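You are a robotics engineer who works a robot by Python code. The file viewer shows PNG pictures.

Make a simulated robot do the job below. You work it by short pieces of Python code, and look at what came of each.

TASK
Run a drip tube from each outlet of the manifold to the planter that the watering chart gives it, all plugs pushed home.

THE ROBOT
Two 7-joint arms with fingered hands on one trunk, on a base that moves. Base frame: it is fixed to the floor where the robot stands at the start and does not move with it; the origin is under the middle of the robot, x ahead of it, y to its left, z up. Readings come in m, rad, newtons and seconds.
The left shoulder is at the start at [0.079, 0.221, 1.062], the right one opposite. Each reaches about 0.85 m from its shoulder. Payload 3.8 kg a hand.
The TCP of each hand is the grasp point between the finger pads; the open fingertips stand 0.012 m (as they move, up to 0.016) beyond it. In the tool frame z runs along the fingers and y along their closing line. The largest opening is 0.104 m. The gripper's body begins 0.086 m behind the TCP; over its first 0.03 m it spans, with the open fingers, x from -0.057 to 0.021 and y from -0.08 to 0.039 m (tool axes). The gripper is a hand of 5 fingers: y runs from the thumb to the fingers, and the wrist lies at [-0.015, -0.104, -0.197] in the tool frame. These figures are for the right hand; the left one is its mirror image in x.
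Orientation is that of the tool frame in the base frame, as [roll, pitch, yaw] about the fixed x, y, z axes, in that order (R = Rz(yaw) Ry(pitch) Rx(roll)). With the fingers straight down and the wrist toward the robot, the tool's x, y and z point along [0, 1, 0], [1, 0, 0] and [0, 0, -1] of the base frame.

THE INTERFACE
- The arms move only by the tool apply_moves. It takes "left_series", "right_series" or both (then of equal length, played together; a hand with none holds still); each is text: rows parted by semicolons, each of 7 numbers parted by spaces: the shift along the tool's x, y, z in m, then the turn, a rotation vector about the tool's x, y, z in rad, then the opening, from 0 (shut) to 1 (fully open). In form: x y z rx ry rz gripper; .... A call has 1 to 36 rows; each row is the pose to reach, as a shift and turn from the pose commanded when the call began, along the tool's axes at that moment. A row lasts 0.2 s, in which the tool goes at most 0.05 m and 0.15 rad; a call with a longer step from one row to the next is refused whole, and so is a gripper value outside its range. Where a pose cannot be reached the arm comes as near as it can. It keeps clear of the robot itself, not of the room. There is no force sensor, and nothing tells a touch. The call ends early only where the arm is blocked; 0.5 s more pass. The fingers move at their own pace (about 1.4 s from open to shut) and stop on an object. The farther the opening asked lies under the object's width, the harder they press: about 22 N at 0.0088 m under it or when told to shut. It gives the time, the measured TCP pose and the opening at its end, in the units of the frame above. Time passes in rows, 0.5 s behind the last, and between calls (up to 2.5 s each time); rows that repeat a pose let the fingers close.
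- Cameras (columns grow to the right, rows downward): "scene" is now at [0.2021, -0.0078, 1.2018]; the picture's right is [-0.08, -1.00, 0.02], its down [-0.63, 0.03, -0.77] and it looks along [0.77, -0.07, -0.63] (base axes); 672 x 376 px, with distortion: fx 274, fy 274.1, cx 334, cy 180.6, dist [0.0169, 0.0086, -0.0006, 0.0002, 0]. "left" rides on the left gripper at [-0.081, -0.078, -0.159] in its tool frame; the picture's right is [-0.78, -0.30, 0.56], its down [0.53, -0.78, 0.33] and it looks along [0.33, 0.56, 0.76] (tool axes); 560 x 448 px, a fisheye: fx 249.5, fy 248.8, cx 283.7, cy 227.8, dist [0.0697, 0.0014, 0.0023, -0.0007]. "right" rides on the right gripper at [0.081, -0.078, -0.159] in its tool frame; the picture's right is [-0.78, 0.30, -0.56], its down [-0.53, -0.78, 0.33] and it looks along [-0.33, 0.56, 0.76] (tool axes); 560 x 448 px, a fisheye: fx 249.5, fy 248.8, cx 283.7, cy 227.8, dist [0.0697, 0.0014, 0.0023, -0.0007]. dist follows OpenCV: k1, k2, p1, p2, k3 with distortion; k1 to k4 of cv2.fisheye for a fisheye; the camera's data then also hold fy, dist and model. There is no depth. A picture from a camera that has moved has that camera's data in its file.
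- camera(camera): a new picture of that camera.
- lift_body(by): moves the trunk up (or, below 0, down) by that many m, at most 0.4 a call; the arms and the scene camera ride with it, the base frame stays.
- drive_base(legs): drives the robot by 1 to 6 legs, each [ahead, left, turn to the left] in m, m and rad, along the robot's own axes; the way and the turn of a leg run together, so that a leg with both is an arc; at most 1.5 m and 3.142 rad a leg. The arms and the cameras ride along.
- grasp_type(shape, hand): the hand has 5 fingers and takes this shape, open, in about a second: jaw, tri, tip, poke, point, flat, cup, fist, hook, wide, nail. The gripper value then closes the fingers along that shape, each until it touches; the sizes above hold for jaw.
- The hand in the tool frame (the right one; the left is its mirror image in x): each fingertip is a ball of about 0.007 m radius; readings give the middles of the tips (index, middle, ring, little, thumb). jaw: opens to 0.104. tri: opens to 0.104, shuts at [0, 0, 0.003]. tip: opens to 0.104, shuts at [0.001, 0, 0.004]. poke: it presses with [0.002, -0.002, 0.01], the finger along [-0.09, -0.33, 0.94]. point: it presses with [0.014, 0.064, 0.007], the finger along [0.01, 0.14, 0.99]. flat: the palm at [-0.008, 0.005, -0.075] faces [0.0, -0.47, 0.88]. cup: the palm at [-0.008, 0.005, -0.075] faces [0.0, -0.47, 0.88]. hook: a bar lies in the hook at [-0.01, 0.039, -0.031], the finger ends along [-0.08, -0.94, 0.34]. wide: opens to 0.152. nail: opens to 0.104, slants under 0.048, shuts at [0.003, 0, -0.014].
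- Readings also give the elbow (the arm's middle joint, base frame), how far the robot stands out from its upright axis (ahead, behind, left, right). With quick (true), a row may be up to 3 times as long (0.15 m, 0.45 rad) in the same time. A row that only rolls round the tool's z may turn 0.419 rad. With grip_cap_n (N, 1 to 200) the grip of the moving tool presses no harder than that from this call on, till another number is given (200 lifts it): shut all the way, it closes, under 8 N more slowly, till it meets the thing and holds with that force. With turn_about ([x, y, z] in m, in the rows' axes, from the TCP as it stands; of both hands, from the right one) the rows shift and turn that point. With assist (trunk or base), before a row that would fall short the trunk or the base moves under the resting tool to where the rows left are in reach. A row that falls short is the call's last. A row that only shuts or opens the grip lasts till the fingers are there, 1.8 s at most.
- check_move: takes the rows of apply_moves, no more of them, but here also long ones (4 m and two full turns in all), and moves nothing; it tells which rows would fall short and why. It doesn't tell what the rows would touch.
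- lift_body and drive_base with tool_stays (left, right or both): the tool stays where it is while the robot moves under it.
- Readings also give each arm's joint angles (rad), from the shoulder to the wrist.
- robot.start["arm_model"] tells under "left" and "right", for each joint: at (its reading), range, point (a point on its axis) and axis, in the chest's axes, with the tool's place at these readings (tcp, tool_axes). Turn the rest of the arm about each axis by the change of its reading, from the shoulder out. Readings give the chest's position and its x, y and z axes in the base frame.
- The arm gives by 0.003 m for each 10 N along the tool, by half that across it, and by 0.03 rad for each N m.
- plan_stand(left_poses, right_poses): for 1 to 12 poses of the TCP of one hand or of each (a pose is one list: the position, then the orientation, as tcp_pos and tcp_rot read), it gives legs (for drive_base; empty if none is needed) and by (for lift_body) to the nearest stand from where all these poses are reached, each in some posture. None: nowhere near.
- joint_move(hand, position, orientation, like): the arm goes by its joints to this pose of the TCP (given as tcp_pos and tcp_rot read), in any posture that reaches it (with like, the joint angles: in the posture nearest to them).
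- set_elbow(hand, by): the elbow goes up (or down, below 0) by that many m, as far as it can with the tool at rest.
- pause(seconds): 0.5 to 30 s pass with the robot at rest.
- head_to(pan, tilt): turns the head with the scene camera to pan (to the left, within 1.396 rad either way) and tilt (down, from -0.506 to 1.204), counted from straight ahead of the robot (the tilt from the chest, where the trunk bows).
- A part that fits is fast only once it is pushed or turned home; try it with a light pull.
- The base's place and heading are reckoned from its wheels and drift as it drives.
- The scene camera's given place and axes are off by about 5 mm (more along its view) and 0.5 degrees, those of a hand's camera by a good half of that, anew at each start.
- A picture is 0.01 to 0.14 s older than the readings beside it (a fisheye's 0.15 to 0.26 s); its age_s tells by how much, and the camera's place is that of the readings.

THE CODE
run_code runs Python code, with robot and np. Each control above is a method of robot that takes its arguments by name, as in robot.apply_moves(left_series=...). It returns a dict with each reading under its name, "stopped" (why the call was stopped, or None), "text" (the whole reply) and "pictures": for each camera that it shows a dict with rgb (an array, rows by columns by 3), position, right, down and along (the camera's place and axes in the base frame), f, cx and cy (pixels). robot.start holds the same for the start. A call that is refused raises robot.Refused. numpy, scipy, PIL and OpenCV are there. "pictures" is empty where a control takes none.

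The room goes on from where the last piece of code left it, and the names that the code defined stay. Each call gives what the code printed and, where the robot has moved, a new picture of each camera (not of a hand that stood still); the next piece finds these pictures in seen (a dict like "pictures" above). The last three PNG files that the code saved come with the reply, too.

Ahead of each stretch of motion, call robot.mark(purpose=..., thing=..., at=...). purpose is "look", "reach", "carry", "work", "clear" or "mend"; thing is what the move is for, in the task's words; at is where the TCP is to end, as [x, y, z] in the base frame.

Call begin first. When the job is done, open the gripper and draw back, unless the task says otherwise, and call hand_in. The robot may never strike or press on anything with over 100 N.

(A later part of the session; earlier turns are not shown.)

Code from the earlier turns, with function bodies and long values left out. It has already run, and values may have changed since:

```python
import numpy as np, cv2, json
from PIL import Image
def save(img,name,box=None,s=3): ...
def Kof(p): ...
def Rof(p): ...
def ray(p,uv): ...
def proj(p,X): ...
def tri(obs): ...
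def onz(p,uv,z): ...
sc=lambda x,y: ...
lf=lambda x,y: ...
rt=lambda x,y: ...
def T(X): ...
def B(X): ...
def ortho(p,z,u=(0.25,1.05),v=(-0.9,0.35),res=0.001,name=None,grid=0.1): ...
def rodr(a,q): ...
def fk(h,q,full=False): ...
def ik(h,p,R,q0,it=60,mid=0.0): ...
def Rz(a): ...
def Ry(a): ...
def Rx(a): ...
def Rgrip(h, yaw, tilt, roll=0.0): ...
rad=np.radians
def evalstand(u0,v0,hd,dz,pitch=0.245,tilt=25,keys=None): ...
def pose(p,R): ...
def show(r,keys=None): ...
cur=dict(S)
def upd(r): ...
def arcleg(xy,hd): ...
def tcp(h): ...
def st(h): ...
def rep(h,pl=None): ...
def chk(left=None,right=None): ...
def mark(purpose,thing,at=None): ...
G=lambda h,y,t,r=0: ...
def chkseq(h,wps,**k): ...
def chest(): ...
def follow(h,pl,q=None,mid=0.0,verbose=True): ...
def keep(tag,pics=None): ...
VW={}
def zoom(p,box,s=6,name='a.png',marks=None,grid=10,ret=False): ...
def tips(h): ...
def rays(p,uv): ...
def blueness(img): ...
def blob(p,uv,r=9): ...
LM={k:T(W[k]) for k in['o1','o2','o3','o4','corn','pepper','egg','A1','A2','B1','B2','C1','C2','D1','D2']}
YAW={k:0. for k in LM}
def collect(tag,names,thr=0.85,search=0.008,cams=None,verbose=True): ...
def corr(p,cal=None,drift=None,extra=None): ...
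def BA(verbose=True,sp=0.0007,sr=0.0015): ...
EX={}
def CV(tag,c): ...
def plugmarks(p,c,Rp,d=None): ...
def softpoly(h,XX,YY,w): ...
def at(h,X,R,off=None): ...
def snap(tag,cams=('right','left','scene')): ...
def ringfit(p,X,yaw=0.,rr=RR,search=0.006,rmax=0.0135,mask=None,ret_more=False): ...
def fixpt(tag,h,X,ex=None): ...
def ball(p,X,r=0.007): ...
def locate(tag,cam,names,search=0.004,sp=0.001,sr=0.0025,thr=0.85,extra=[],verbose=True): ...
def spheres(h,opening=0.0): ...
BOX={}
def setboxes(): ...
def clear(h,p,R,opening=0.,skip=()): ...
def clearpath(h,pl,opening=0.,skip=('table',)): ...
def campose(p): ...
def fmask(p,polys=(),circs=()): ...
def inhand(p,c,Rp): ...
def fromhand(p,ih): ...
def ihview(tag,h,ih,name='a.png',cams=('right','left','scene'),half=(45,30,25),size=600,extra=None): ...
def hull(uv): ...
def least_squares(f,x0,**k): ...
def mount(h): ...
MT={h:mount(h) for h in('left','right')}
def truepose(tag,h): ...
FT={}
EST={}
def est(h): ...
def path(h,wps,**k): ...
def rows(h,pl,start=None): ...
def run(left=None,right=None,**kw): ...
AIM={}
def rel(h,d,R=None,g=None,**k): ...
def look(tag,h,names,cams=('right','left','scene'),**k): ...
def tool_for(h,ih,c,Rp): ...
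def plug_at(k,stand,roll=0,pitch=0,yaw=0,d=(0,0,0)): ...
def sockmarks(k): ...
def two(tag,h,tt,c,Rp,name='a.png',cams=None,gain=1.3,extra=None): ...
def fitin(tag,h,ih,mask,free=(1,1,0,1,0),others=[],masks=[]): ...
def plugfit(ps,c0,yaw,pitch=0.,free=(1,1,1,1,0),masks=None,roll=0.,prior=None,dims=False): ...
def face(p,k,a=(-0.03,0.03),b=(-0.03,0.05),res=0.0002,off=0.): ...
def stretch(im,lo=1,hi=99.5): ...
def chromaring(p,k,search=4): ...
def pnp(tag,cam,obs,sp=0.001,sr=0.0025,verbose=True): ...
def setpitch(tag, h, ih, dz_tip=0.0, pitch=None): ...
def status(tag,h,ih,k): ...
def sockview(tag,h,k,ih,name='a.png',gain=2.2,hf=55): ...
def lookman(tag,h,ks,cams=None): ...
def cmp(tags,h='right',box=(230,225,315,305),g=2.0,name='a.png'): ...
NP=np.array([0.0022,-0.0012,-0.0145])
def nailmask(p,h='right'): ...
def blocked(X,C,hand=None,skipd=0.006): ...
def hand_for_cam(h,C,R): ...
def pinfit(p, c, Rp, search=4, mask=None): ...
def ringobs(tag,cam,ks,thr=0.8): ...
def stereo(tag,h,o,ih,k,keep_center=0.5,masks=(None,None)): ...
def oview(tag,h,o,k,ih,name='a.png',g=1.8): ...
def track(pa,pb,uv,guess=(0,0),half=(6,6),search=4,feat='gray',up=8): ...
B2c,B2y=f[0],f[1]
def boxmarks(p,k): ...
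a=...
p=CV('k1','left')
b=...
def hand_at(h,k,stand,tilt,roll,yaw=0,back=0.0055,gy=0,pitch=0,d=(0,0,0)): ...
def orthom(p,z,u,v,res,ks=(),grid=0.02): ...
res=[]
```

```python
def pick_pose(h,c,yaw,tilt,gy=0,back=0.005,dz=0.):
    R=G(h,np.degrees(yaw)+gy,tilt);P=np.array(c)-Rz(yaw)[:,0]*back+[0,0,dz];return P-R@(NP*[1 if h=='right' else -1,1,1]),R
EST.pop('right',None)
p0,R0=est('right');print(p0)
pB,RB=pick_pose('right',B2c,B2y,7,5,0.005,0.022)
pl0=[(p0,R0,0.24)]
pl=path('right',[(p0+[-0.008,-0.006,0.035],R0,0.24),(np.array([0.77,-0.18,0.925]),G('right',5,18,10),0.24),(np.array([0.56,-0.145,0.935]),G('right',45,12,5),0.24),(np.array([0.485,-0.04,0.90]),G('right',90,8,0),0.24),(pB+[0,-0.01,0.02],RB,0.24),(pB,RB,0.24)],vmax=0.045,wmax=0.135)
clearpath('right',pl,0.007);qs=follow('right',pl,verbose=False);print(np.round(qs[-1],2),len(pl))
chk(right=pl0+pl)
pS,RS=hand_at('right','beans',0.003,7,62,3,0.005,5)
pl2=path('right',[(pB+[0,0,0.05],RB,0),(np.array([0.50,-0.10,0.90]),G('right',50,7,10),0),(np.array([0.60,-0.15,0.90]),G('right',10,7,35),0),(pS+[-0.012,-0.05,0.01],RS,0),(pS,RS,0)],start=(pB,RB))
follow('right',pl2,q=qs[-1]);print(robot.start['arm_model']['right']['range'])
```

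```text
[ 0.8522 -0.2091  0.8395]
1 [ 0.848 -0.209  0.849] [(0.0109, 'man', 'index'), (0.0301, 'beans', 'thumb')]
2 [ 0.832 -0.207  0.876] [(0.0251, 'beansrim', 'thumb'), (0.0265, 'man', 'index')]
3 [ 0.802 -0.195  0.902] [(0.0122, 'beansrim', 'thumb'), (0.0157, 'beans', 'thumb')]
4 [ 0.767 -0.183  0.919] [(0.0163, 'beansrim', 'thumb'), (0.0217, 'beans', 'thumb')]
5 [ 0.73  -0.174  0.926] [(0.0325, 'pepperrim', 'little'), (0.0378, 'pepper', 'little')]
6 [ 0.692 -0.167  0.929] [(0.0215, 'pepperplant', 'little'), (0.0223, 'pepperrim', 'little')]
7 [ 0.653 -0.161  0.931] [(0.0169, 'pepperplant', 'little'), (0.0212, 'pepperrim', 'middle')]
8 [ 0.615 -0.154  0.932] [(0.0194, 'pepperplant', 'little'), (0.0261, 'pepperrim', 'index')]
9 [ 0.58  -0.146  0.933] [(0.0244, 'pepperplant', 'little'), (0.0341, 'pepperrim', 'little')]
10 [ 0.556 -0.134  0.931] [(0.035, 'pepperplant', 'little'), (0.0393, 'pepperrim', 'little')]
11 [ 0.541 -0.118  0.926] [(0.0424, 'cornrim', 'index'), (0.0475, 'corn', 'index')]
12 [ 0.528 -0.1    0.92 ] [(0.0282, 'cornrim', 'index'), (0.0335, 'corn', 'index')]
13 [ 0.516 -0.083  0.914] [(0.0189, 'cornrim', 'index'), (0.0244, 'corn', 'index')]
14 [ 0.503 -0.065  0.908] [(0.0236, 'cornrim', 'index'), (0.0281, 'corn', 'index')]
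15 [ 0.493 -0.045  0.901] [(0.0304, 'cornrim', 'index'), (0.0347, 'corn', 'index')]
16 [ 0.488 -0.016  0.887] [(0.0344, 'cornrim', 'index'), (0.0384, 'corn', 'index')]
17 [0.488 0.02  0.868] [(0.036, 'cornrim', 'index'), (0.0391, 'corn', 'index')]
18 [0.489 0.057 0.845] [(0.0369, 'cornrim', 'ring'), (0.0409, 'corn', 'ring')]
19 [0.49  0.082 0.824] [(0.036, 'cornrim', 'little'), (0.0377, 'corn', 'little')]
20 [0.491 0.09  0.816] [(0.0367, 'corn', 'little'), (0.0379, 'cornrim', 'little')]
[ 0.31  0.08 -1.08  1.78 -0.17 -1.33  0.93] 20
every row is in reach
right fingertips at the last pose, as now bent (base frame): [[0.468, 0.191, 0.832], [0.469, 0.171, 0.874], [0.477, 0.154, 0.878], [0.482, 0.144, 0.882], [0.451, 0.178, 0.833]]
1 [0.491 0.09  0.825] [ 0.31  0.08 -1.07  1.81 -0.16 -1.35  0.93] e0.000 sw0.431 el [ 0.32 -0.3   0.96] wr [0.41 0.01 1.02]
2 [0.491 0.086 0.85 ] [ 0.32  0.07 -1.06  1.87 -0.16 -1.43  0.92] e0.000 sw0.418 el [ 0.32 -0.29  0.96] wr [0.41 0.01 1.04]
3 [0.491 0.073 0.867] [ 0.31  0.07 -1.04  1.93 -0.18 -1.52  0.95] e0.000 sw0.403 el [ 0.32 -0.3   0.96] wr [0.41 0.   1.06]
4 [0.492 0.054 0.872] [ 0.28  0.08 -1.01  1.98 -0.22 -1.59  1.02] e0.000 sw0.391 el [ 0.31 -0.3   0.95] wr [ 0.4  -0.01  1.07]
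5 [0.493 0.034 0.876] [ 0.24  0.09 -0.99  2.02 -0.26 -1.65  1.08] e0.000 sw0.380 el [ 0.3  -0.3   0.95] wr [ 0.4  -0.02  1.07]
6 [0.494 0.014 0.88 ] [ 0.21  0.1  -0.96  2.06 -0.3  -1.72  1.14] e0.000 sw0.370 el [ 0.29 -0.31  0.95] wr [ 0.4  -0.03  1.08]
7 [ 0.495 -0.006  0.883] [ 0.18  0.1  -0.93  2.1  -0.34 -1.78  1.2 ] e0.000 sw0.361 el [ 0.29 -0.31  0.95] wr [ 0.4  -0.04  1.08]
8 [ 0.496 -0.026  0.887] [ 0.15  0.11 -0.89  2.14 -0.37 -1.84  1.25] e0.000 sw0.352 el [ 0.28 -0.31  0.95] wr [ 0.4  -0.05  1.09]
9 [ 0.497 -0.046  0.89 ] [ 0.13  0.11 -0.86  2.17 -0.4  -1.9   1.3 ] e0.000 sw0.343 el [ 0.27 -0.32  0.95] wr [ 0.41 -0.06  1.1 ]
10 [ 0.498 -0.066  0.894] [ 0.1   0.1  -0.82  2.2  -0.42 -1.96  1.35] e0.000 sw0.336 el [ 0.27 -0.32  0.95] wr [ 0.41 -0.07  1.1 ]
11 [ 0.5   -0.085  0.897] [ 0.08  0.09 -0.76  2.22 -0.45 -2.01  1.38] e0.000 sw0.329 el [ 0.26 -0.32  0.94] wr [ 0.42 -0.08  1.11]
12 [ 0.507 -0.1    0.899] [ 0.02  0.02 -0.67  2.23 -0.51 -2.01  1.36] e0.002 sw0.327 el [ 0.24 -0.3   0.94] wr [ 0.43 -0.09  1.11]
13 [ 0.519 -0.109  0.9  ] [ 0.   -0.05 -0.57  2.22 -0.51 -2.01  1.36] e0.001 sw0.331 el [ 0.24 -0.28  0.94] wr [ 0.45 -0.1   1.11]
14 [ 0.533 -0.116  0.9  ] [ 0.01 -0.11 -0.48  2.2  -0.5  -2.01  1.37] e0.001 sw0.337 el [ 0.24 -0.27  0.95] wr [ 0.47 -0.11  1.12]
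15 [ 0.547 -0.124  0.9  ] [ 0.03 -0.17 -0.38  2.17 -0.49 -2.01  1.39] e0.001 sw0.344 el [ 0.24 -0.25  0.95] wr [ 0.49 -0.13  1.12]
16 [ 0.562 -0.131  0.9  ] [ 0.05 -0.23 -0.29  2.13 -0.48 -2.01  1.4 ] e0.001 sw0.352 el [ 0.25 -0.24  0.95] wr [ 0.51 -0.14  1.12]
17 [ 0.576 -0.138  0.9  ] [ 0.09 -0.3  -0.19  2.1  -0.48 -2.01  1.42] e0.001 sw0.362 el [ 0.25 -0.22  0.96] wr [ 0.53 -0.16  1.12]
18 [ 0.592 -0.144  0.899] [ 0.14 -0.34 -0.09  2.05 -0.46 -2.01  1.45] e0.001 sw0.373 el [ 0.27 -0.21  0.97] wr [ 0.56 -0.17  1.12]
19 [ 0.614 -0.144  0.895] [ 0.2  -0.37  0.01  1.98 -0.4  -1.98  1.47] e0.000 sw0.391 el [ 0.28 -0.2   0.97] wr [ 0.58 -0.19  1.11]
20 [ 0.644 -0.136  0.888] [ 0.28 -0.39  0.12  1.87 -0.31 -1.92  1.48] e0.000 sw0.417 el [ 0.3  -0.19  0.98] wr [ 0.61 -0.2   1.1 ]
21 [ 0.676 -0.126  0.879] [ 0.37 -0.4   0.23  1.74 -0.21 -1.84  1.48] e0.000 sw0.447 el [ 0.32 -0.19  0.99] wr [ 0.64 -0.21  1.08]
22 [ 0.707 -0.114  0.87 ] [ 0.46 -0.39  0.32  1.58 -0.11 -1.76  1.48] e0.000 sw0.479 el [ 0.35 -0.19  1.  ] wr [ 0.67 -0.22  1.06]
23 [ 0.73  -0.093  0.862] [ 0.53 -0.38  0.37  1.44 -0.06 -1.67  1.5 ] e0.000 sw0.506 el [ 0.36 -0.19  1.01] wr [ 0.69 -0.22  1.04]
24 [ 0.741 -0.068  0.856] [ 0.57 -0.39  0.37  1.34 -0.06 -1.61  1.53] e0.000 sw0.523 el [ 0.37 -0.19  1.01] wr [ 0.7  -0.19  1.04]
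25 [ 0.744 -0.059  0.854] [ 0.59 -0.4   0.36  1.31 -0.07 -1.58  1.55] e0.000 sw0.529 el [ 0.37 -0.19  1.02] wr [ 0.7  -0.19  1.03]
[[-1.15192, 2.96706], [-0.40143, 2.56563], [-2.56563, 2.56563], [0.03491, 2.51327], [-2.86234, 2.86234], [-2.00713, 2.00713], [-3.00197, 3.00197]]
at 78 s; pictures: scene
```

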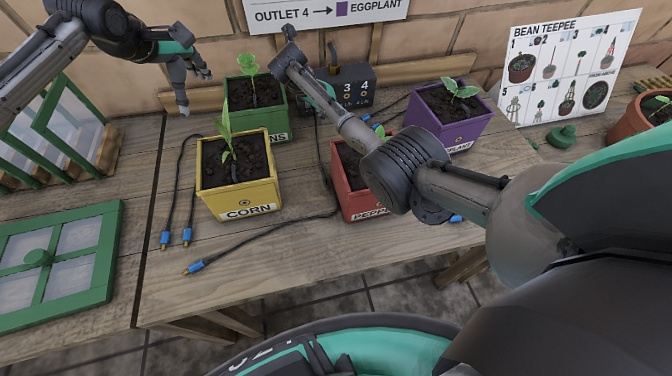

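```python
mark('clear','plug in outlet 1',[0.8,-0.195,0.90])
run(right=pl0,grip_cap_n=7)
pl=path('right',[(p0+[-0.008,-0.006,0.035],R0,0.24),(np.array([0.77,-0.186,0.925]),G('right',5,18,10),0.24),(np.array([0.56,-0.145,0.935]),G('right',45,14,5),0.24),(np.array([0.485,-0.04,0.90]),G('right',90,8,0),0.24),(pB+[0,-0.01,0.02],RB,0.24),(pB,RB,0.24)],vmax=0.045,wmax=0.135)
mark('reach','other plug of the tube at outlet 1',pB)
run(right=pl)
tt=look('b0','right',['corn','o2','o3','o4','beans','pepper','egg','A1','A2'])
Image.fromarray(cv2.resize(VW['b0']['right']['rgb'],None,fx=2,fy=2,interpolation=cv2.INTER_CUBIC)).save('r.png')
a=zoom(CV('b0','left'),(390,70,490,150),8,ret=True);b=zoom(CV('b0','scene'),(290,65,390,145),8,ret=True)
Image.fromarray(np.clip(np.hstack([a,b])*1.6,0,255).astype(np.uint8)).save('a.png')
```

```text
right t=79.8 p=[ 0.8516 -0.2071  0.8383] gap=0.0251 q=[0.857, 0.003, -0.291, 0.827, -0.297, -1.473, 2.121] err=[-0.6131  2.0577 -1.2   ] rerr=[ 0.0019 -0.0001  0.0007]
  tips [0.002, 0.02, -0.0127] [0.0018, -0.0209, -0.0149]
right t=84.6 p=[0.4861 0.0927 0.8181] gap=0.0251 q=[0.34, 0.096, -1.11, 1.784, -0.145, -1.335, 0.974] err=[-4.4794  2.5382  2.16  ] rerr=[0.0047 0.0038 0.0001]
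  tips [0.002, 0.02, -0.0127] [0.0018, -0.0209, -0.0149]
b0 right  A1(-2.5,-0.1) A2(-4.2,-1.1)
 ex [ 0.4832 -1.9965  2.0173 -1.3187 -2.1851 -1.1696] res [0.5 1.1]
b0 left  o2(-0.6,1.9|0.96) o3(-0.6,2.1|0.93) o4(-0.7,1.7|0.94) beans(-1.5,2.1|0.92)
 ex [ 0.1799 -1.8086  0.6023 -2.9855 -1.0771  0.0909] res [0.1 0.2 0.2 0.1]
b0 scene  corn(0.1,0.0|0.89) o2(0.1,0.0|0.97) o3(0.0,0.0|0.98) o4(0.0,-0.0|0.97) pepper(0.2,-0.0|0.85) egg(0.1,-0.0|0.92)
 ex [-0.0038  0.109  -0.1025  0.4368 -0.1837 -0.2985] res [0. 0. 0. 0. 0. 0.]
true-aim [-3.6607  0.4492  3.256 ] [ 0.003   0.0043 -0.0034]
at 85 s; pictures: scene, right, r.png, a.png
```

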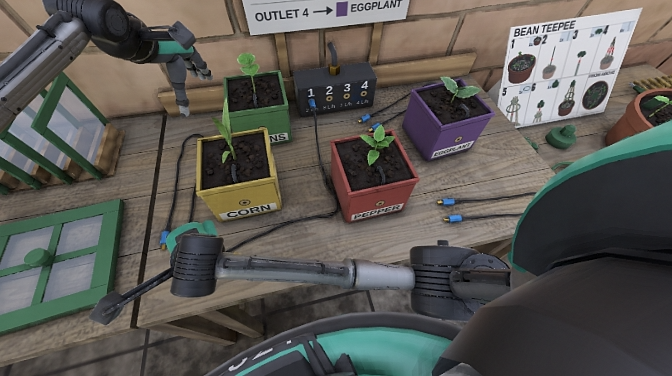

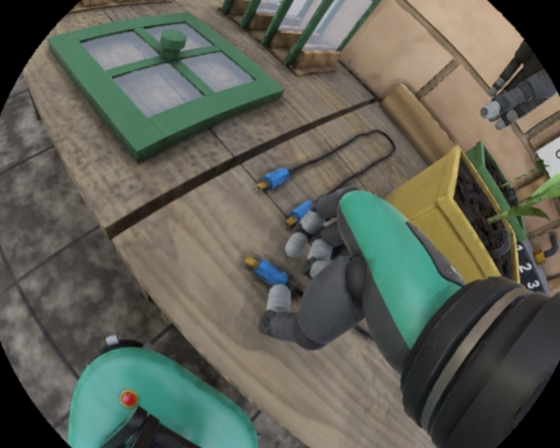

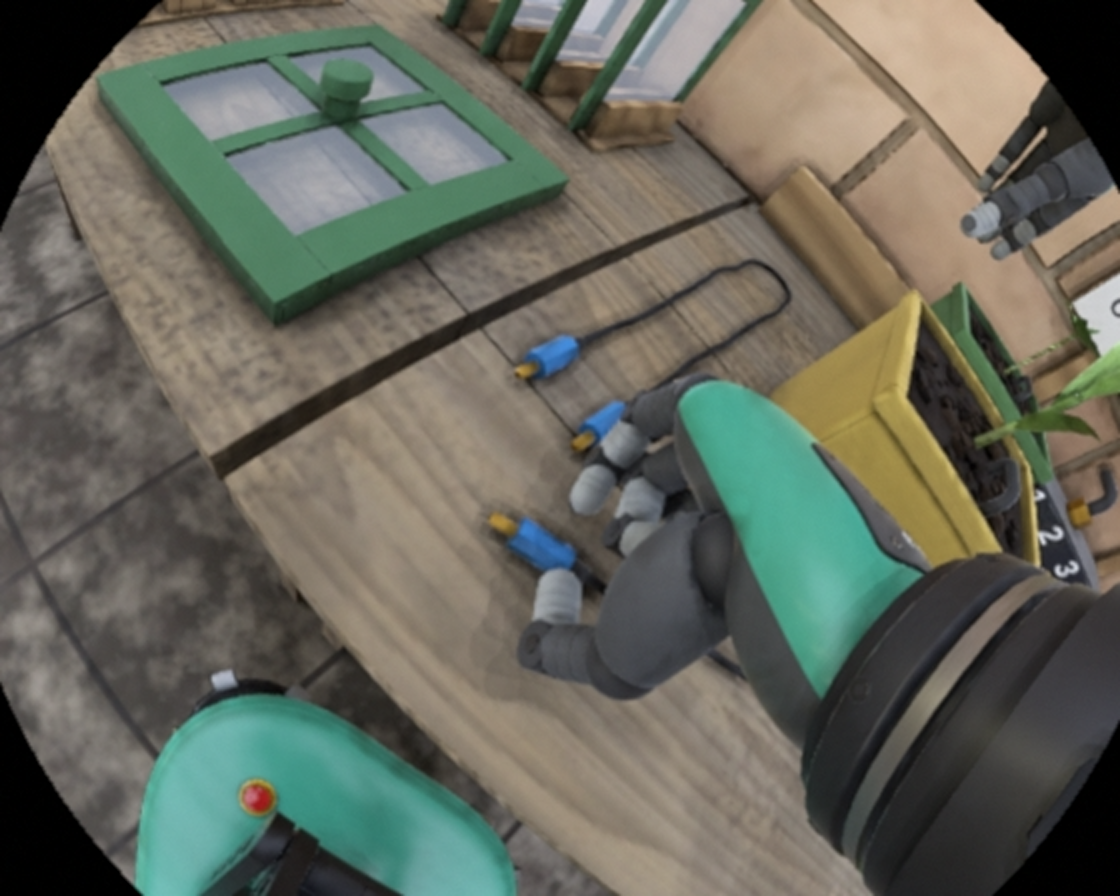

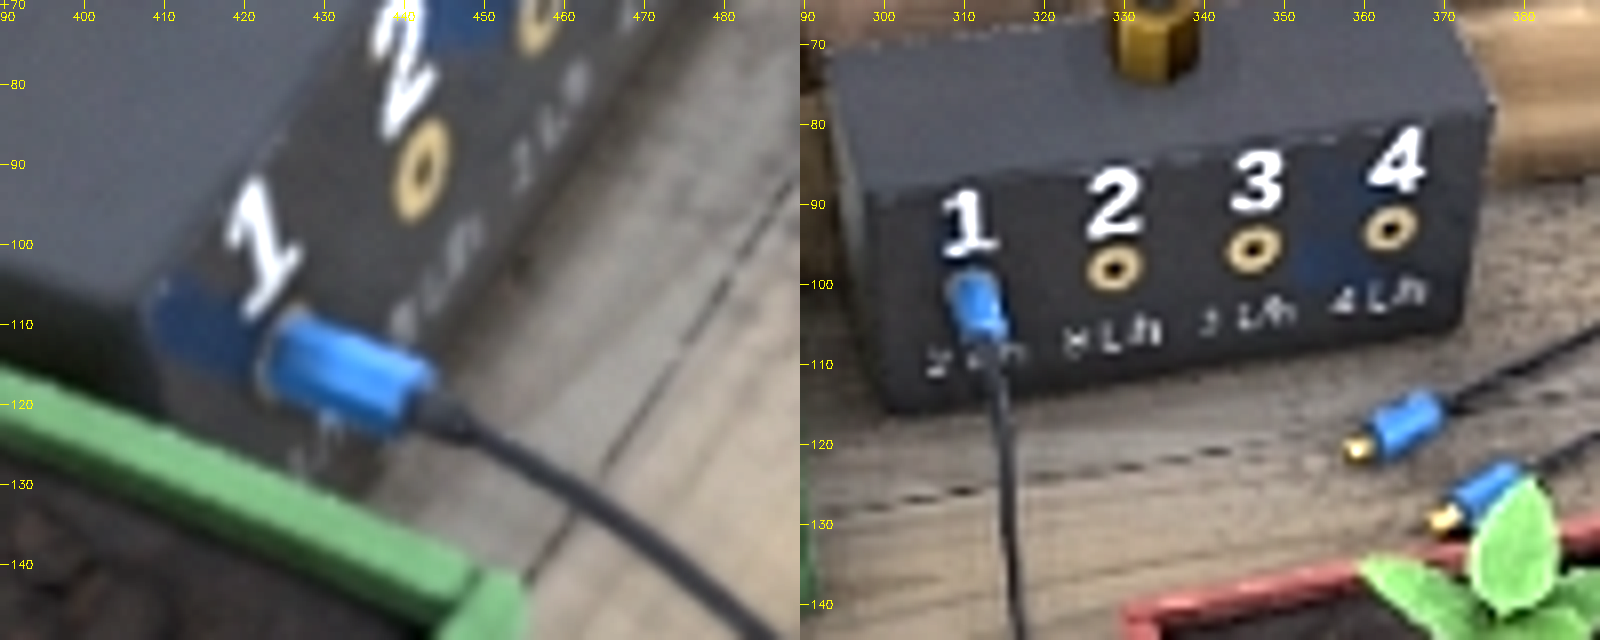

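```python
f=plugfit([CV('b0','left'),CV('b0','scene')],LM['o1']-[0.0135,0,0],0.,free=(1,1,1,1,1));print('B1 seated',(f[0]-LM['o1'])*1000,np.degrees(f[1:3]))
LM['B2']=B2c.copy()
p=corr(VW['b0']['right']);mk=fmask(p,circs=[(279,297,13)])
fa=plugfit([p],LM['A1'],rad(180),free=(1,1,0,1,0));fb=plugfit([p],B2c,B2y,free=(1,1,0,1,0),masks=[mk]);print(fa[0]-LM['A1'],np.degrees(fa[1]),fb[0]-B2c,np.degrees(fb[1]))
pnp('b0','right',[('A1',proj(p,B(fa[0])),0.4),('B2',proj(p,B(fb[0])),0.4)])
EST['right']=truepose('b0','right');print(EST['right'][0],tcp('right')[0],AIM['right'][0])
p=CV('b0','right');fb=plugfit([p],B2c,B2y,free=(1,1,0,1,0),masks=[mk]);print(fb[0],np.degrees(fb[1]))
pp,R=EST['right'];tt=pp+FT['b0']['right']@R.T;print(tt[[0,4]],tt[[0,4]].mean(0))
zoom(p,(225,220,325,320),9,marks=plugmarks(p,fb[0],Rz(fb[1]))+list(proj(p,B(tt[[0,4]]))))
```

```text
B1 seated [-10.6929  -1.1743  -1.3627] [ 17.2551 -19.8981]
[-0.0046  0.001   0.    ] 176.65068881893583 [-0.0016  0.0016  0.    ] 107.10556057038386
b0 right ex [ 0.5963 -1.0754  1.8273  0.3822 -2.8785 -1.1217] res [[1.0, -0.4], [-0.2, 0.3]]
[0.4873 0.0918 0.8191] [0.4861 0.0927 0.8181] [0.4905 0.0902 0.8159]
[0.4881 0.095  0.8086] 107.31485185198517
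[[0.5056 0.1    0.8319]
 [0.4682 0.0834 0.8341]] [0.4869 0.0917 0.833 ]
at 85 s; pictures: a.png
```

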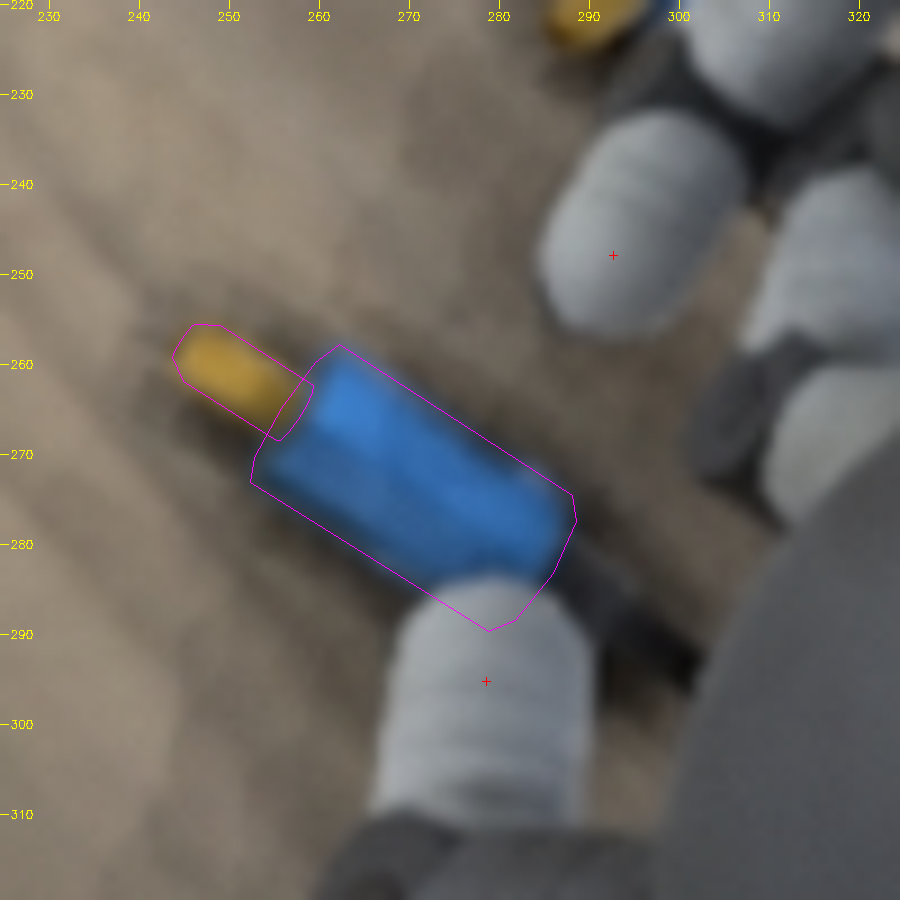

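```python
B2c,B2y=fb[0],rad(107.8)
pG,RG=pick_pose('right',B2c,B2y,7,5,0.005,0.0)
mark('reach','other plug of the tube at outlet 1',pG)
run(right=path('right',[(pG+[0,0,0.008],RG,0.24),(pG,RG,0.24)],n=3,smooth=0.005))
snap('b1',('right',));FT['b1']={x:np.array(cur[x+'_fingertips']) for x in('left','right')}
p=corr(VW['b1']['right']);mk=fmask(p,circs=[(279,297,13),(294,246,13)])
fa=plugfit([p],LM['A1'],rad(180),free=(1,1,0,1,0));fb=plugfit([p],B2c,B2y,free=(1,1,0,1,0),masks=[mk]);print(fa[0]-LM['A1'],fb[0]-B2c,np.degrees(fb[1]))
pp,R=tcp('right');tt=pp+FT['b1']['right']@R.T;m=tt[[0,4]].mean(0);print(tt[[0,4]],Rz(fb[1]).T@(m-fb[0])*1000)
zoom(p,(225,220,325,320),9,marks=plugmarks(p,fb[0],Rz(fb[1]))+list(proj(p,B(tt[[0,4]]))))
```

```text
right t=85.7 p=[0.4909 0.0899 0.7938] gap=0.0251 q=[0.326, 0.105, -1.114, 1.726, -0.162, -1.269, 0.99] err=[ 0.0634 -0.3858 -0.14  ] rerr=[ 0.0001 -0.0006  0.0053]
  tips [0.002, 0.02, -0.0127] [0.0018, -0.0209, -0.0149]
[-0.005   0.0006  0.    ] [-0.0018  0.001   0.    ] 109.02927295784673
[[0.5091 0.0982 0.8067]
 [0.4717 0.0817 0.8088]] [-7.0957 -1.9    -0.8716]
at 86 s; pictures: scene, right, a.png
```

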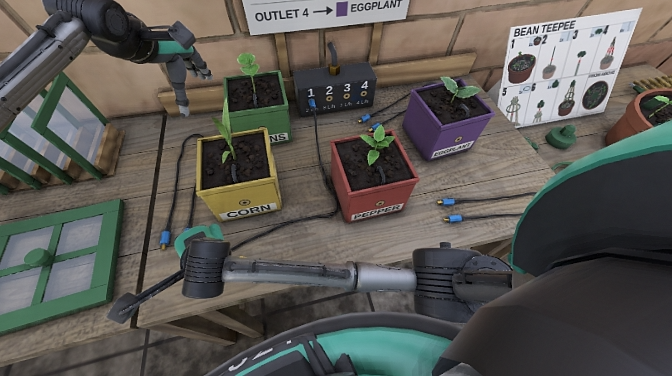

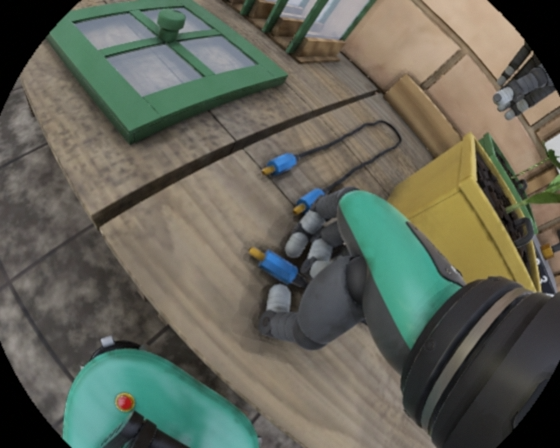

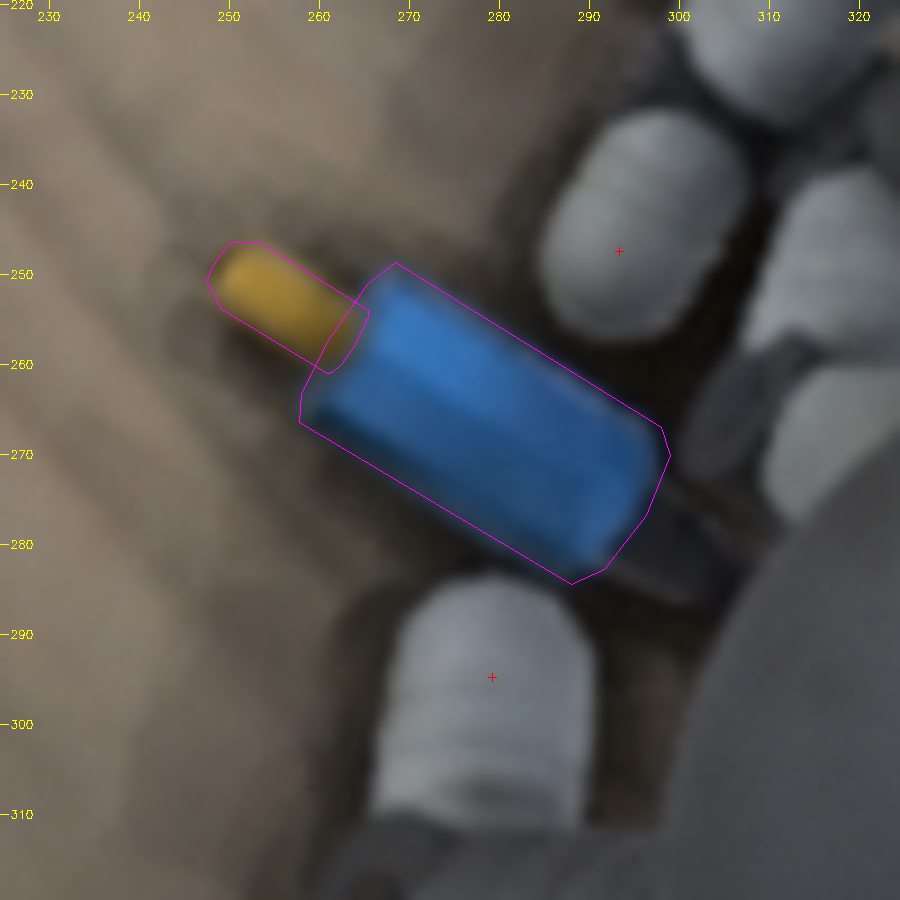

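```python
p,R=est('right');d=Rz(B2y)@[0.0018,0.001,-0.0018]
pl=[(p+d,R,0.24),(p+d,R,0.24),(p+d,R,0.0)]
mark('reach','other plug of the tube at outlet 1',p+d)
run(right=pl,grip_cap_n=7)
snap('b2',('right',))
mark('carry','plug to the beans planter',p+d+[0,0,0.03])
run(right=[(p+d+[0,0,z],R,0) for z in(0.006,0.014,0.024,0.034)])
snap('b3',('right','scene'))
cmp(['b1','b2','b3','r3'],box=(235,230,320,310),g=1.6)
```

```text
right t=87.0 p=[0.4897 0.0914 0.7936] gap=0.0130 q=[0.325, 0.101, -1.115, 1.719, -0.168, -1.265, 0.993] err=[ 0.3266 -0.3262  1.46  ] rerr=[0.0019 0.0002 0.0053]
  tips [0.0029, 0.0124, -0.0133] [0.0021, -0.0148, -0.0157]
right t=88.3 p=[0.4885 0.0912 0.8255] gap=0.0081 q=[0.335, 0.091, -1.098, 1.803, -0.148, -1.358, 0.958] err=[-0.83   -0.5056 -0.64  ] rerr=[0.0019 0.0002 0.0053]
  tips [0.0028, 0.0099, -0.0127] [0.0037, -0.0141, -0.0144]
at 88 s; pictures: scene, right, a.png
```

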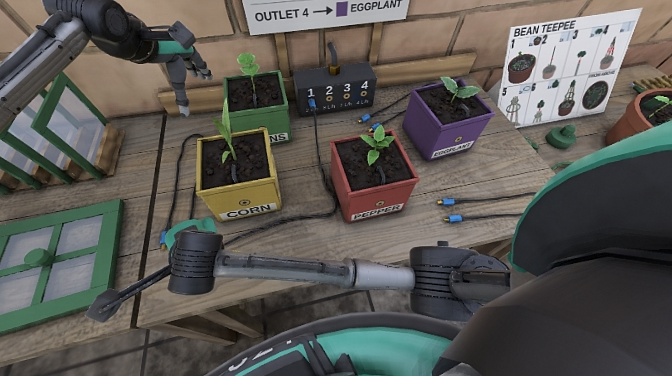

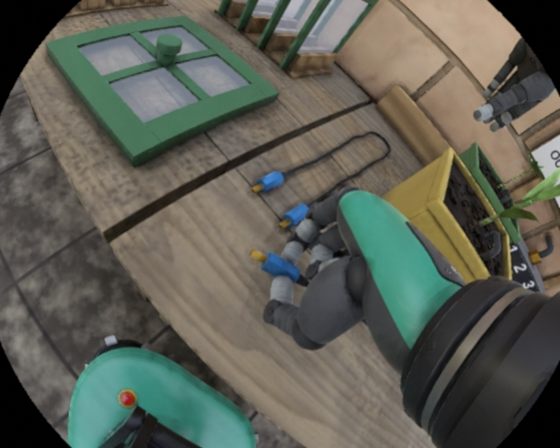

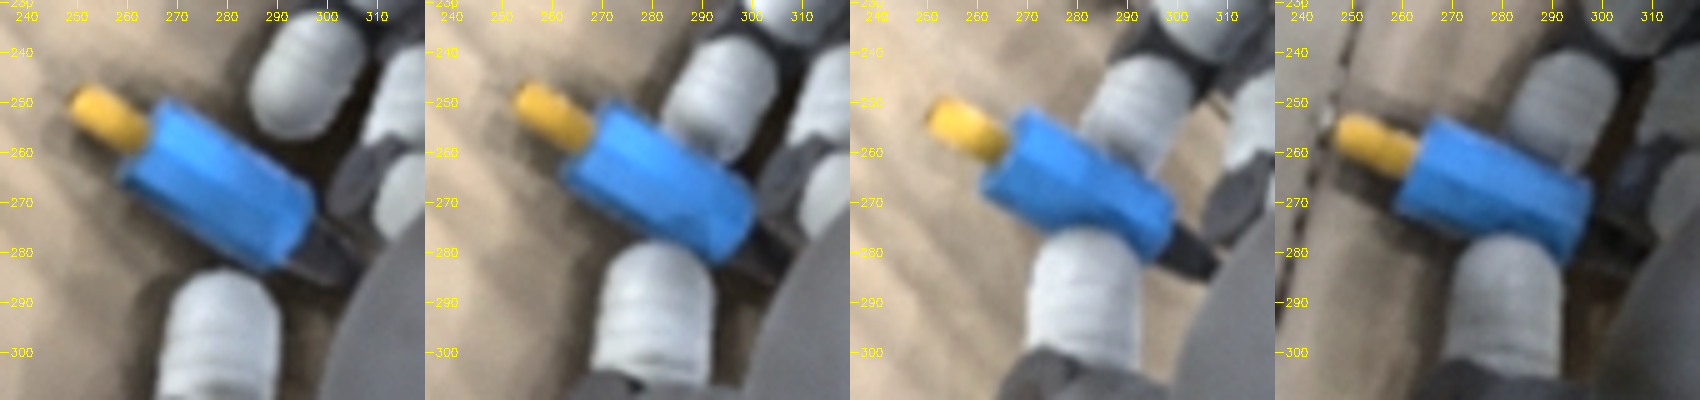

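```python
p=corr(VW['b2']['right']);mk=fmask(p,circs=[(282,290,13),(293,249,13)])
fb=plugfit([p],B2c,B2y,free=(1,1,0,1,0),masks=[mk]);IH=inhand(p,fb[0],Rz(fb[1]))
def ih_tool(h,ih):
    c=MT[h][1].T@(ih[0]-MT[h][0]);Rp=MT[h][1].T@ih[1];return c,Rp
print('in tool',ih_tool('right',IH)[0]*1000)
IH2=fitin('b3','right',IH,nailmask(VW['b3']['right']),free=(1,1,0,1,0));print('in tool',ih_tool('right',IH2)[0]*1000)
IH=IH2
cS,RpS=plug_at('beans',0.012,roll=62,yaw=3,d=(0,-0.03,0.004));pS,RS=tool_for('right',IH,cS,RpS)
print(pS,clear('right',pS,RS)[:3])
C=pS+RS@[0.081,-0.078,-0.159];print('cam',C-LM['beans'],blocked(LM['beans']-[0.001,0,0],C,('right',pS,RS)))
CL=T(VW['b0']['left']['position']);print('left',blocked(cS+0.019*RpS[:,0],CL,('right',pS,RS)),blocked(LM['beans'],CL,('right',pS,RS)))
p1,R1=est('right')
wp=[(p1+[0.0,-0.02,0.035],G('right',105,7,0),0),(np.array([0.50,-0.10,0.895]),G('right',55,9,10),0),(np.array([0.60,-0.145,0.90]),G('right',18,9,36),0),(pS+[-0.02,-0.035,0.015],RS,0),(pS,RS,0)]
pl=path('right',wp,vmax=0.04,wmax=0.125);clearpath('right',pl);chk(right=pl)
for st_ in(0.02,0.016,0.012,0.008,0.005,0.002):
  for dv in(-0.03,-0.015,-0.008,0):
    a,b=tool_for('right',IH,*plug_at('beans',st_,roll=62,yaw=3,d=(0,dv,0)));print(st_,dv,clear('right',a,b)[0],np.round(a+b@[0.081,-0.078,-0.159]-LM['beans'],3))
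```

```text
in tool [  7.3345  -0.8738 -16.2366]
plug [0.4841 0.0957 0.841 ] yaw 109.6 pitch -0.1 rms 0.81 shift [-2.0659 -0.3269  0.    ] dyaw 1.0 px c [280.4651 268.7161] tip [250.7567 250.8029]
in tool [  7.8371  -2.9031 -16.1718]
[ 0.7346 -0.0876  0.855 ] [(0.0106, 'corn', 'thumb'), (0.0126, 'cornrim', 'thumb'), (0.025, 'table', 'index')]
cam [ 0.0185 -0.1249  0.1438] (np.float64(-0.007419584766884941), 'camera')
left (np.float64(0.012697112763635856), 'cornplant') (np.float64(0.003646675723644577), 'beans')
1 [0.489 0.087 0.833] [(0.0359, 'cornrim', 'little'), (0.0396, 'corn', 'little')]
2 [0.49  0.071 0.852] [(0.0375, 'cornrim', 'ring'), (0.0415, 'corn', 'ring')]
3 [0.491 0.05  0.864] [(0.0368, 'cornrim', 'index'), (0.0392, 'corn', 'index')]
4 [0.492 0.027 0.87 ] [(0.0329, 'cornrim', 'index'), (0.0361, 'corn', 'index')]
5 [0.494 0.003 0.875] [(0.0302, 'cornrim', 'index'), (0.0339, 'corn', 'index')]
6 [ 0.495 -0.02   0.879] [(0.0284, 'cornrim', 'index'), (0.0324, 'corn', 'index')]
7 [ 0.496 -0.043  0.884] [(0.0276, 'cornrim', 'index'), (0.0316, 'corn', 'index')]
8 [ 0.498 -0.067  0.888] [(0.0273, 'cornrim', 'index'), (0.0315, 'corn', 'index')]
9 [ 0.501 -0.088  0.893] [(0.0353, 'cornrim', 'index'), (0.0406, 'corn', 'index')]
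10 [ 0.51  -0.102  0.895] [(0.0449, 'pepperrim', 'little'), (0.0453, 'cornrim', 'index')]
11 [ 0.525 -0.111  0.896] [(0.0344, 'pepperrim', 'little'), (0.0385, 'pepper', 'little')]
12 [ 0.54  -0.118  0.897] [(0.026, 'pepperrim', 'little'), (0.03, 'pepper', 'little')]
13 [ 0.555 -0.125  0.898] [(0.0185, 'pepperrim', 'little'), (0.0225, 'pepper', 'little')]
14 [ 0.571 -0.132  0.899] [(0.0116, 'pepperrim', 'ring'), (0.0152, 'pepper', 'ring')]
15 [ 0.587 -0.138  0.899] [(0.0041, 'pepperrim', 'ring'), (0.008, 'pepper', 'ring')]
16 [ 0.607 -0.141  0.897] [(-0.0036, 'pepperrim', 'middle'), (-0.0002, 'pepper', 'middle')]
17 [ 0.632 -0.139  0.892] [(-0.0123, 'pepperrim', 'ring'), (-0.0088, 'pepper', 'ring')]
18 [ 0.66  -0.133  0.884] [(-0.0101, 'pepperrim', 'little'), (-0.0066, 'pepper', 'little')]
19 [ 0.688 -0.127  0.877] [(-0.0049, 'pepperrim', 'palm'), (-0.0014, 'pepper', 'palm')]
20 [ 0.713 -0.114  0.867] [(0.0095, 'pepperrim', 'palm'), (0.0147, 'pepper', 'palm')]
21 [ 0.729 -0.095  0.858] [(0.0095, 'corn', 'thumb'), (0.0118, 'cornrim', 'thumb')]
22 [ 0.735 -0.088  0.855] [(0.0106, 'corn', 'thumb'), (0.0126, 'cornrim', 'thumb')]
every row is in reach
right fingertips at the last pose, as now bent (base frame): [[0.746, 0.042, 0.851], [0.737, 0.006, 0.882], [0.721, -0.002, 0.886], [0.71, -0.008, 0.887], [0.742, 0.051, 0.874]]
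0.02 -0.03 (0.0032, 'corn', 'thumb') [ 0.01  -0.125  0.14 ]
0.02 -0.015 (0.0003, 'corn', 'thumb') [ 0.01 -0.11  0.14]
0.02 -0.008 (-0.0012, 'corn', 'thumb') [ 0.01  -0.103  0.14 ]
0.02 0 (-0.0061, 'cornrim', 'thumb') [ 0.01  -0.095  0.14 ]
0.016 -0.03 (0.0068, 'corn', 'thumb') [ 0.014 -0.125  0.14 ]
0.016 -0.015 (0.004, 'corn', 'thumb') [ 0.014 -0.11   0.14 ]
0.016 -0.008 (0.0011, 'cornrim', 'thumb') [ 0.014 -0.103  0.14 ]
0.016 0 (-0.0032, 'cornrim', 'thumb') [ 0.014 -0.095  0.14 ]
0.012 -0.03 (0.0106, 'corn', 'thumb') [ 0.018 -0.125  0.14 ]
0.012 -0.015 (0.0069, 'cornrim', 'thumb') [ 0.018 -0.11   0.14 ]
0.012 -0.008 (0.0041, 'cornrim', 'thumb') [ 0.018 -0.103  0.14 ]
0.012 0 (0.0005, 'cornrim', 'thumb') [ 0.018 -0.095  0.14 ]
0.008 -0.03 (0.0145, 'corn', 'thumb') [ 0.022 -0.125  0.14 ]
0.008 -0.015 (0.0098, 'cornrim', 'thumb') [ 0.022 -0.11   0.14 ]
0.008 -0.008 (0.0074, 'cornrim', 'thumb') [ 0.022 -0.103  0.14 ]
0.008 0 (0.0019, 'corn', 'ring') [ 0.022 -0.095  0.14 ]
0.005 -0.03 (0.0174, 'corn', 'thumb') [ 0.025 -0.125  0.14 ]
0.005 -0.015 (0.0122, 'cornrim', 'thumb') [ 0.025 -0.11   0.14 ]
0.005 -0.008 (0.0099, 'cornrim', 'thumb') [ 0.025 -0.103  0.14 ]
0.005 0 (0.002, 'corn', 'ring') [ 0.025 -0.095  0.14 ]
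0.002 -0.03 (0.019, 'beansrim', 'thumb') [ 0.028 -0.125  0.14 ]
0.002 -0.015 (0.0148, 'cornrim', 'thumb') [ 0.028 -0.11   0.14 ]
0.002 -0.008 (0.0103, 'corn', 'ring') [ 0.028 -0.103  0.14 ]
0.002 0 (0.0026, 'corn', 'ring') [ 0.028 -0.095  0.14 ]
at 88 s; pictures: scene
```

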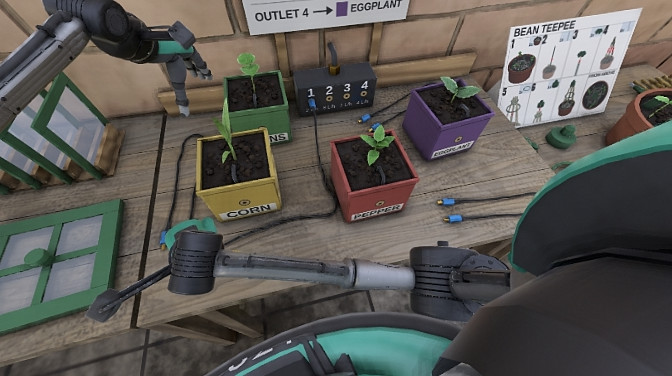

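```python
cS,RpS=plug_at('beans',0.010,roll=62,yaw=3,d=(0,-0.035,0.003));pS,RS=tool_for('right',IH,cS,RpS)
print(pS,clear('right',pS,RS)[:3])
C=pS+RS@[0.081,-0.078,-0.159];print('cam',C-LM['beans'],[blocked(cS+x*RpS[:,0],C)for x in(0,0.013,0.025)])
wp=[(p1+[0.0,-0.02,0.035],G('right',105,7,0),0),(np.array([0.50,-0.10,0.895]),G('right',55,12,3),0),(np.array([0.60,-0.138,0.91]),G('right',18,14,10),0),(np.array([0.70,-0.135,0.90]),G('right',8,11,30),0),(pS+[-0.003,-0.02,0.012],G('right',6,8,56),0),(pS,RS,0)]
pl=path('right',wp,vmax=0.04,wmax=0.125);clearpath('right',pl);chk(right=pl)
```

```text
[ 0.7366 -0.0926  0.854 ] [(0.0143, 'corn', 'thumb'), (0.0169, 'cornrim', 'thumb'), (0.024, 'table', 'index')]
cam [ 0.0205 -0.1299  0.1428] [(np.float64(0.011520134566556785), 'beansrim'), (np.float64(0.004371259080323381), 'beansrim'), (np.float64(-0.001322317403622028), 'beansrim')]
1 [0.489 0.087 0.833] [(0.0359, 'cornrim', 'little'), (0.0397, 'corn', 'little')]
2 [0.49  0.072 0.851] [(0.0378, 'cornrim', 'ring'), (0.0418, 'corn', 'ring')]
3 [0.491 0.05  0.864] [(0.0374, 'cornrim', 'index'), (0.04, 'corn', 'index')]
4 [0.492 0.027 0.87 ] [(0.0339, 'cornrim', 'index'), (0.0374, 'corn', 'index')]
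5 [0.494 0.004 0.874] [(0.0319, 'cornrim', 'index'), (0.0358, 'corn', 'index')]
6 [ 0.495 -0.019  0.879] [(0.0309, 'cornrim', 'index'), (0.0349, 'corn', 'index')]
7 [ 0.496 -0.042  0.884] [(0.0305, 'cornrim', 'index'), (0.0345, 'corn', 'index')]
8 [ 0.498 -0.065  0.888] [(0.0307, 'cornrim', 'index'), (0.0348, 'corn', 'index')]
9 [ 0.501 -0.087  0.893] [(0.0372, 'cornrim', 'index'), (0.0425, 'corn', 'index')]
10 [ 0.511 -0.102  0.896] [(0.0459, 'cornrim', 'index'), (0.0512, 'corn', 'index')]
11 [ 0.527 -0.11   0.899] [(0.0449, 'pepperrim', 'little'), (0.0457, 'cornrim', 'index')]
12 [ 0.545 -0.117  0.902] [(0.0379, 'cornrim', 'thumb'), (0.0409, 'pepperrim', 'little')]
13 [ 0.563 -0.124  0.904] [(0.0259, 'cornrim', 'thumb'), (0.0312, 'corn', 'thumb')]
14 [ 0.582 -0.131  0.907] [(0.0134, 'cornrim', 'thumb'), (0.0186, 'corn', 'thumb')]
15 [ 0.603 -0.135  0.908] [(0.0152, 'cornrim', 'thumb'), (0.019, 'corn', 'thumb')]
16 [ 0.63  -0.137  0.907] [(0.0177, 'cornrim', 'thumb'), (0.0194, 'pepperrim', 'index')]
17 [ 0.66  -0.136  0.904] [(0.0191, 'cornrim', 'thumb'), (0.0194, 'pepperrim', 'middle')]
18 [ 0.687 -0.134  0.9  ] [(0.0146, 'pepperrim', 'ring'), (0.0193, 'pepper', 'ring')]
19 [ 0.705 -0.13   0.893] [(0.0106, 'pepperrim', 'little'), (0.0155, 'pepper', 'little')]
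20 [ 0.715 -0.125  0.885] [(0.0121, 'pepperrim', 'little'), (0.0173, 'cornrim', 'thumb')]
21 [ 0.724 -0.119  0.876] [(0.0156, 'cornrim', 'thumb'), (0.0199, 'corn', 'thumb')]
22 [ 0.731 -0.109  0.866] [(0.0152, 'cornrim', 'thumb'), (0.0187, 'corn', 'thumb')]
23 [ 0.735 -0.097  0.857] [(0.0153, 'corn', 'thumb'), (0.0167, 'cornrim', 'thumb')]
24 [ 0.737 -0.093  0.854] [(0.0143, 'corn', 'thumb'), (0.0169, 'cornrim', 'thumb')]
every row is in reach
right fingertips at the last pose, as now bent (base frame): [[0.749, 0.037, 0.85], [0.74, 0.001, 0.881], [0.724, -0.006, 0.885], [0.713, -0.013, 0.886], [0.745, 0.046, 0.872]]
at 88 s; pictures: scene
```

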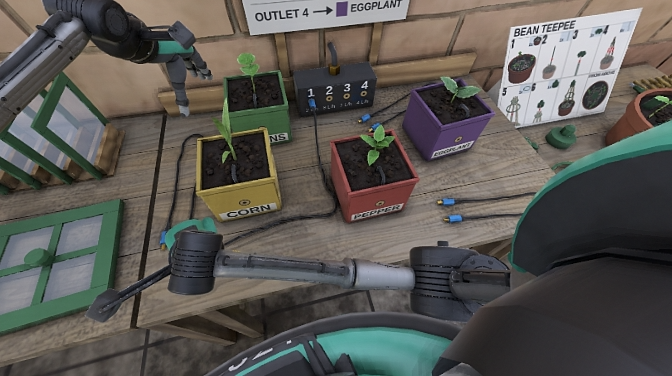

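```python
cS,RpS=plug_at('beans',0.013,roll=62,yaw=3,d=(0,-0.04,0.003));pS,RS=tool_for('right',IH,cS,RpS)
wp=[(p1+[0.0,-0.02,0.035],G('right',105,7,0),0),(np.array([0.50,-0.10,0.895]),G('right',55,12,3),0),(np.array([0.60,-0.139,0.91]),G('right',18,14,10),0),(np.array([0.70,-0.134,0.902]),G('right',8,11,28),0),(pS+[-0.002,-0.015,0.012],G('right',6,8,55),0),(pS,RS,0)]
pl=path('right',wp,vmax=0.04,wmax=0.125);print(min(clear('right',p,R,0,('table',))[0] for p,R,g in pl))
mark('carry','plug to the beans planter',pS)
run(right=pl,grip_cap_n=9)
tt=look('b4','right',['corn','o2','o3','o4','beans','pepper','egg','A1','A2','C1','C2'])
Image.fromarray(np.hstack([cv2.resize(VW['b4'][c]['rgb'],None,fx=1.7,fy=1.7,interpolation=cv2.INTER_CUBIC) for c in('right','left')])).save('r.png')
status('b4','right',IH,'beans');oview('b4','right','left','beans',IH,g=1.5)
```

```text
(0.0128, 'pepperrim', 'little')
right t=93.7 p=[ 0.7347 -0.0966  0.8536] gap=0.0079 q=[0.497, 0.093, -0.134, 1.375, 0.531, -1.557, 1.906] err=[ 1.1196  1.0059 -0.3784] rerr=[-0.0022  0.0039  0.0032]
  tips [0.0038, 0.01, -0.0135] [0.0034, -0.0126, -0.0156]
b4 right 
b4 left  o2(-0.9,1.6|0.96) o3(-0.9,1.8|0.92) o4(-0.9,1.4|0.94) beans(-1.9,1.9|0.89)
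 ex [ 0.0106 -2.1294  0.3117 -2.6243 -0.3806  0.2481] res [0.1 0.2 0.2 0.1]
b4 scene  corn(0.1,0.0|0.87) o4(0.0,-0.1|0.96) pepper(0.1,0.0|0.85) egg(0.1,-0.1|0.91) A1(0.1,0.2) A2(-0.0,-0.0)
 ex [ 0.2067  0.0364 -0.1467  0.3494  0.1214 -0.1571] res [0.  0.  0.1 0.  0.1 0.1]
true-aim [ 2.0857  2.1175 -0.3127] [ 0.      0.0046 -0.0003]
tip-socket mm [-11.  -37.9   2.5] yaw,pitch,roll [ 3.   0.3 62. ]
at 94 s; pictures: scene, right, r.png, a.png
```

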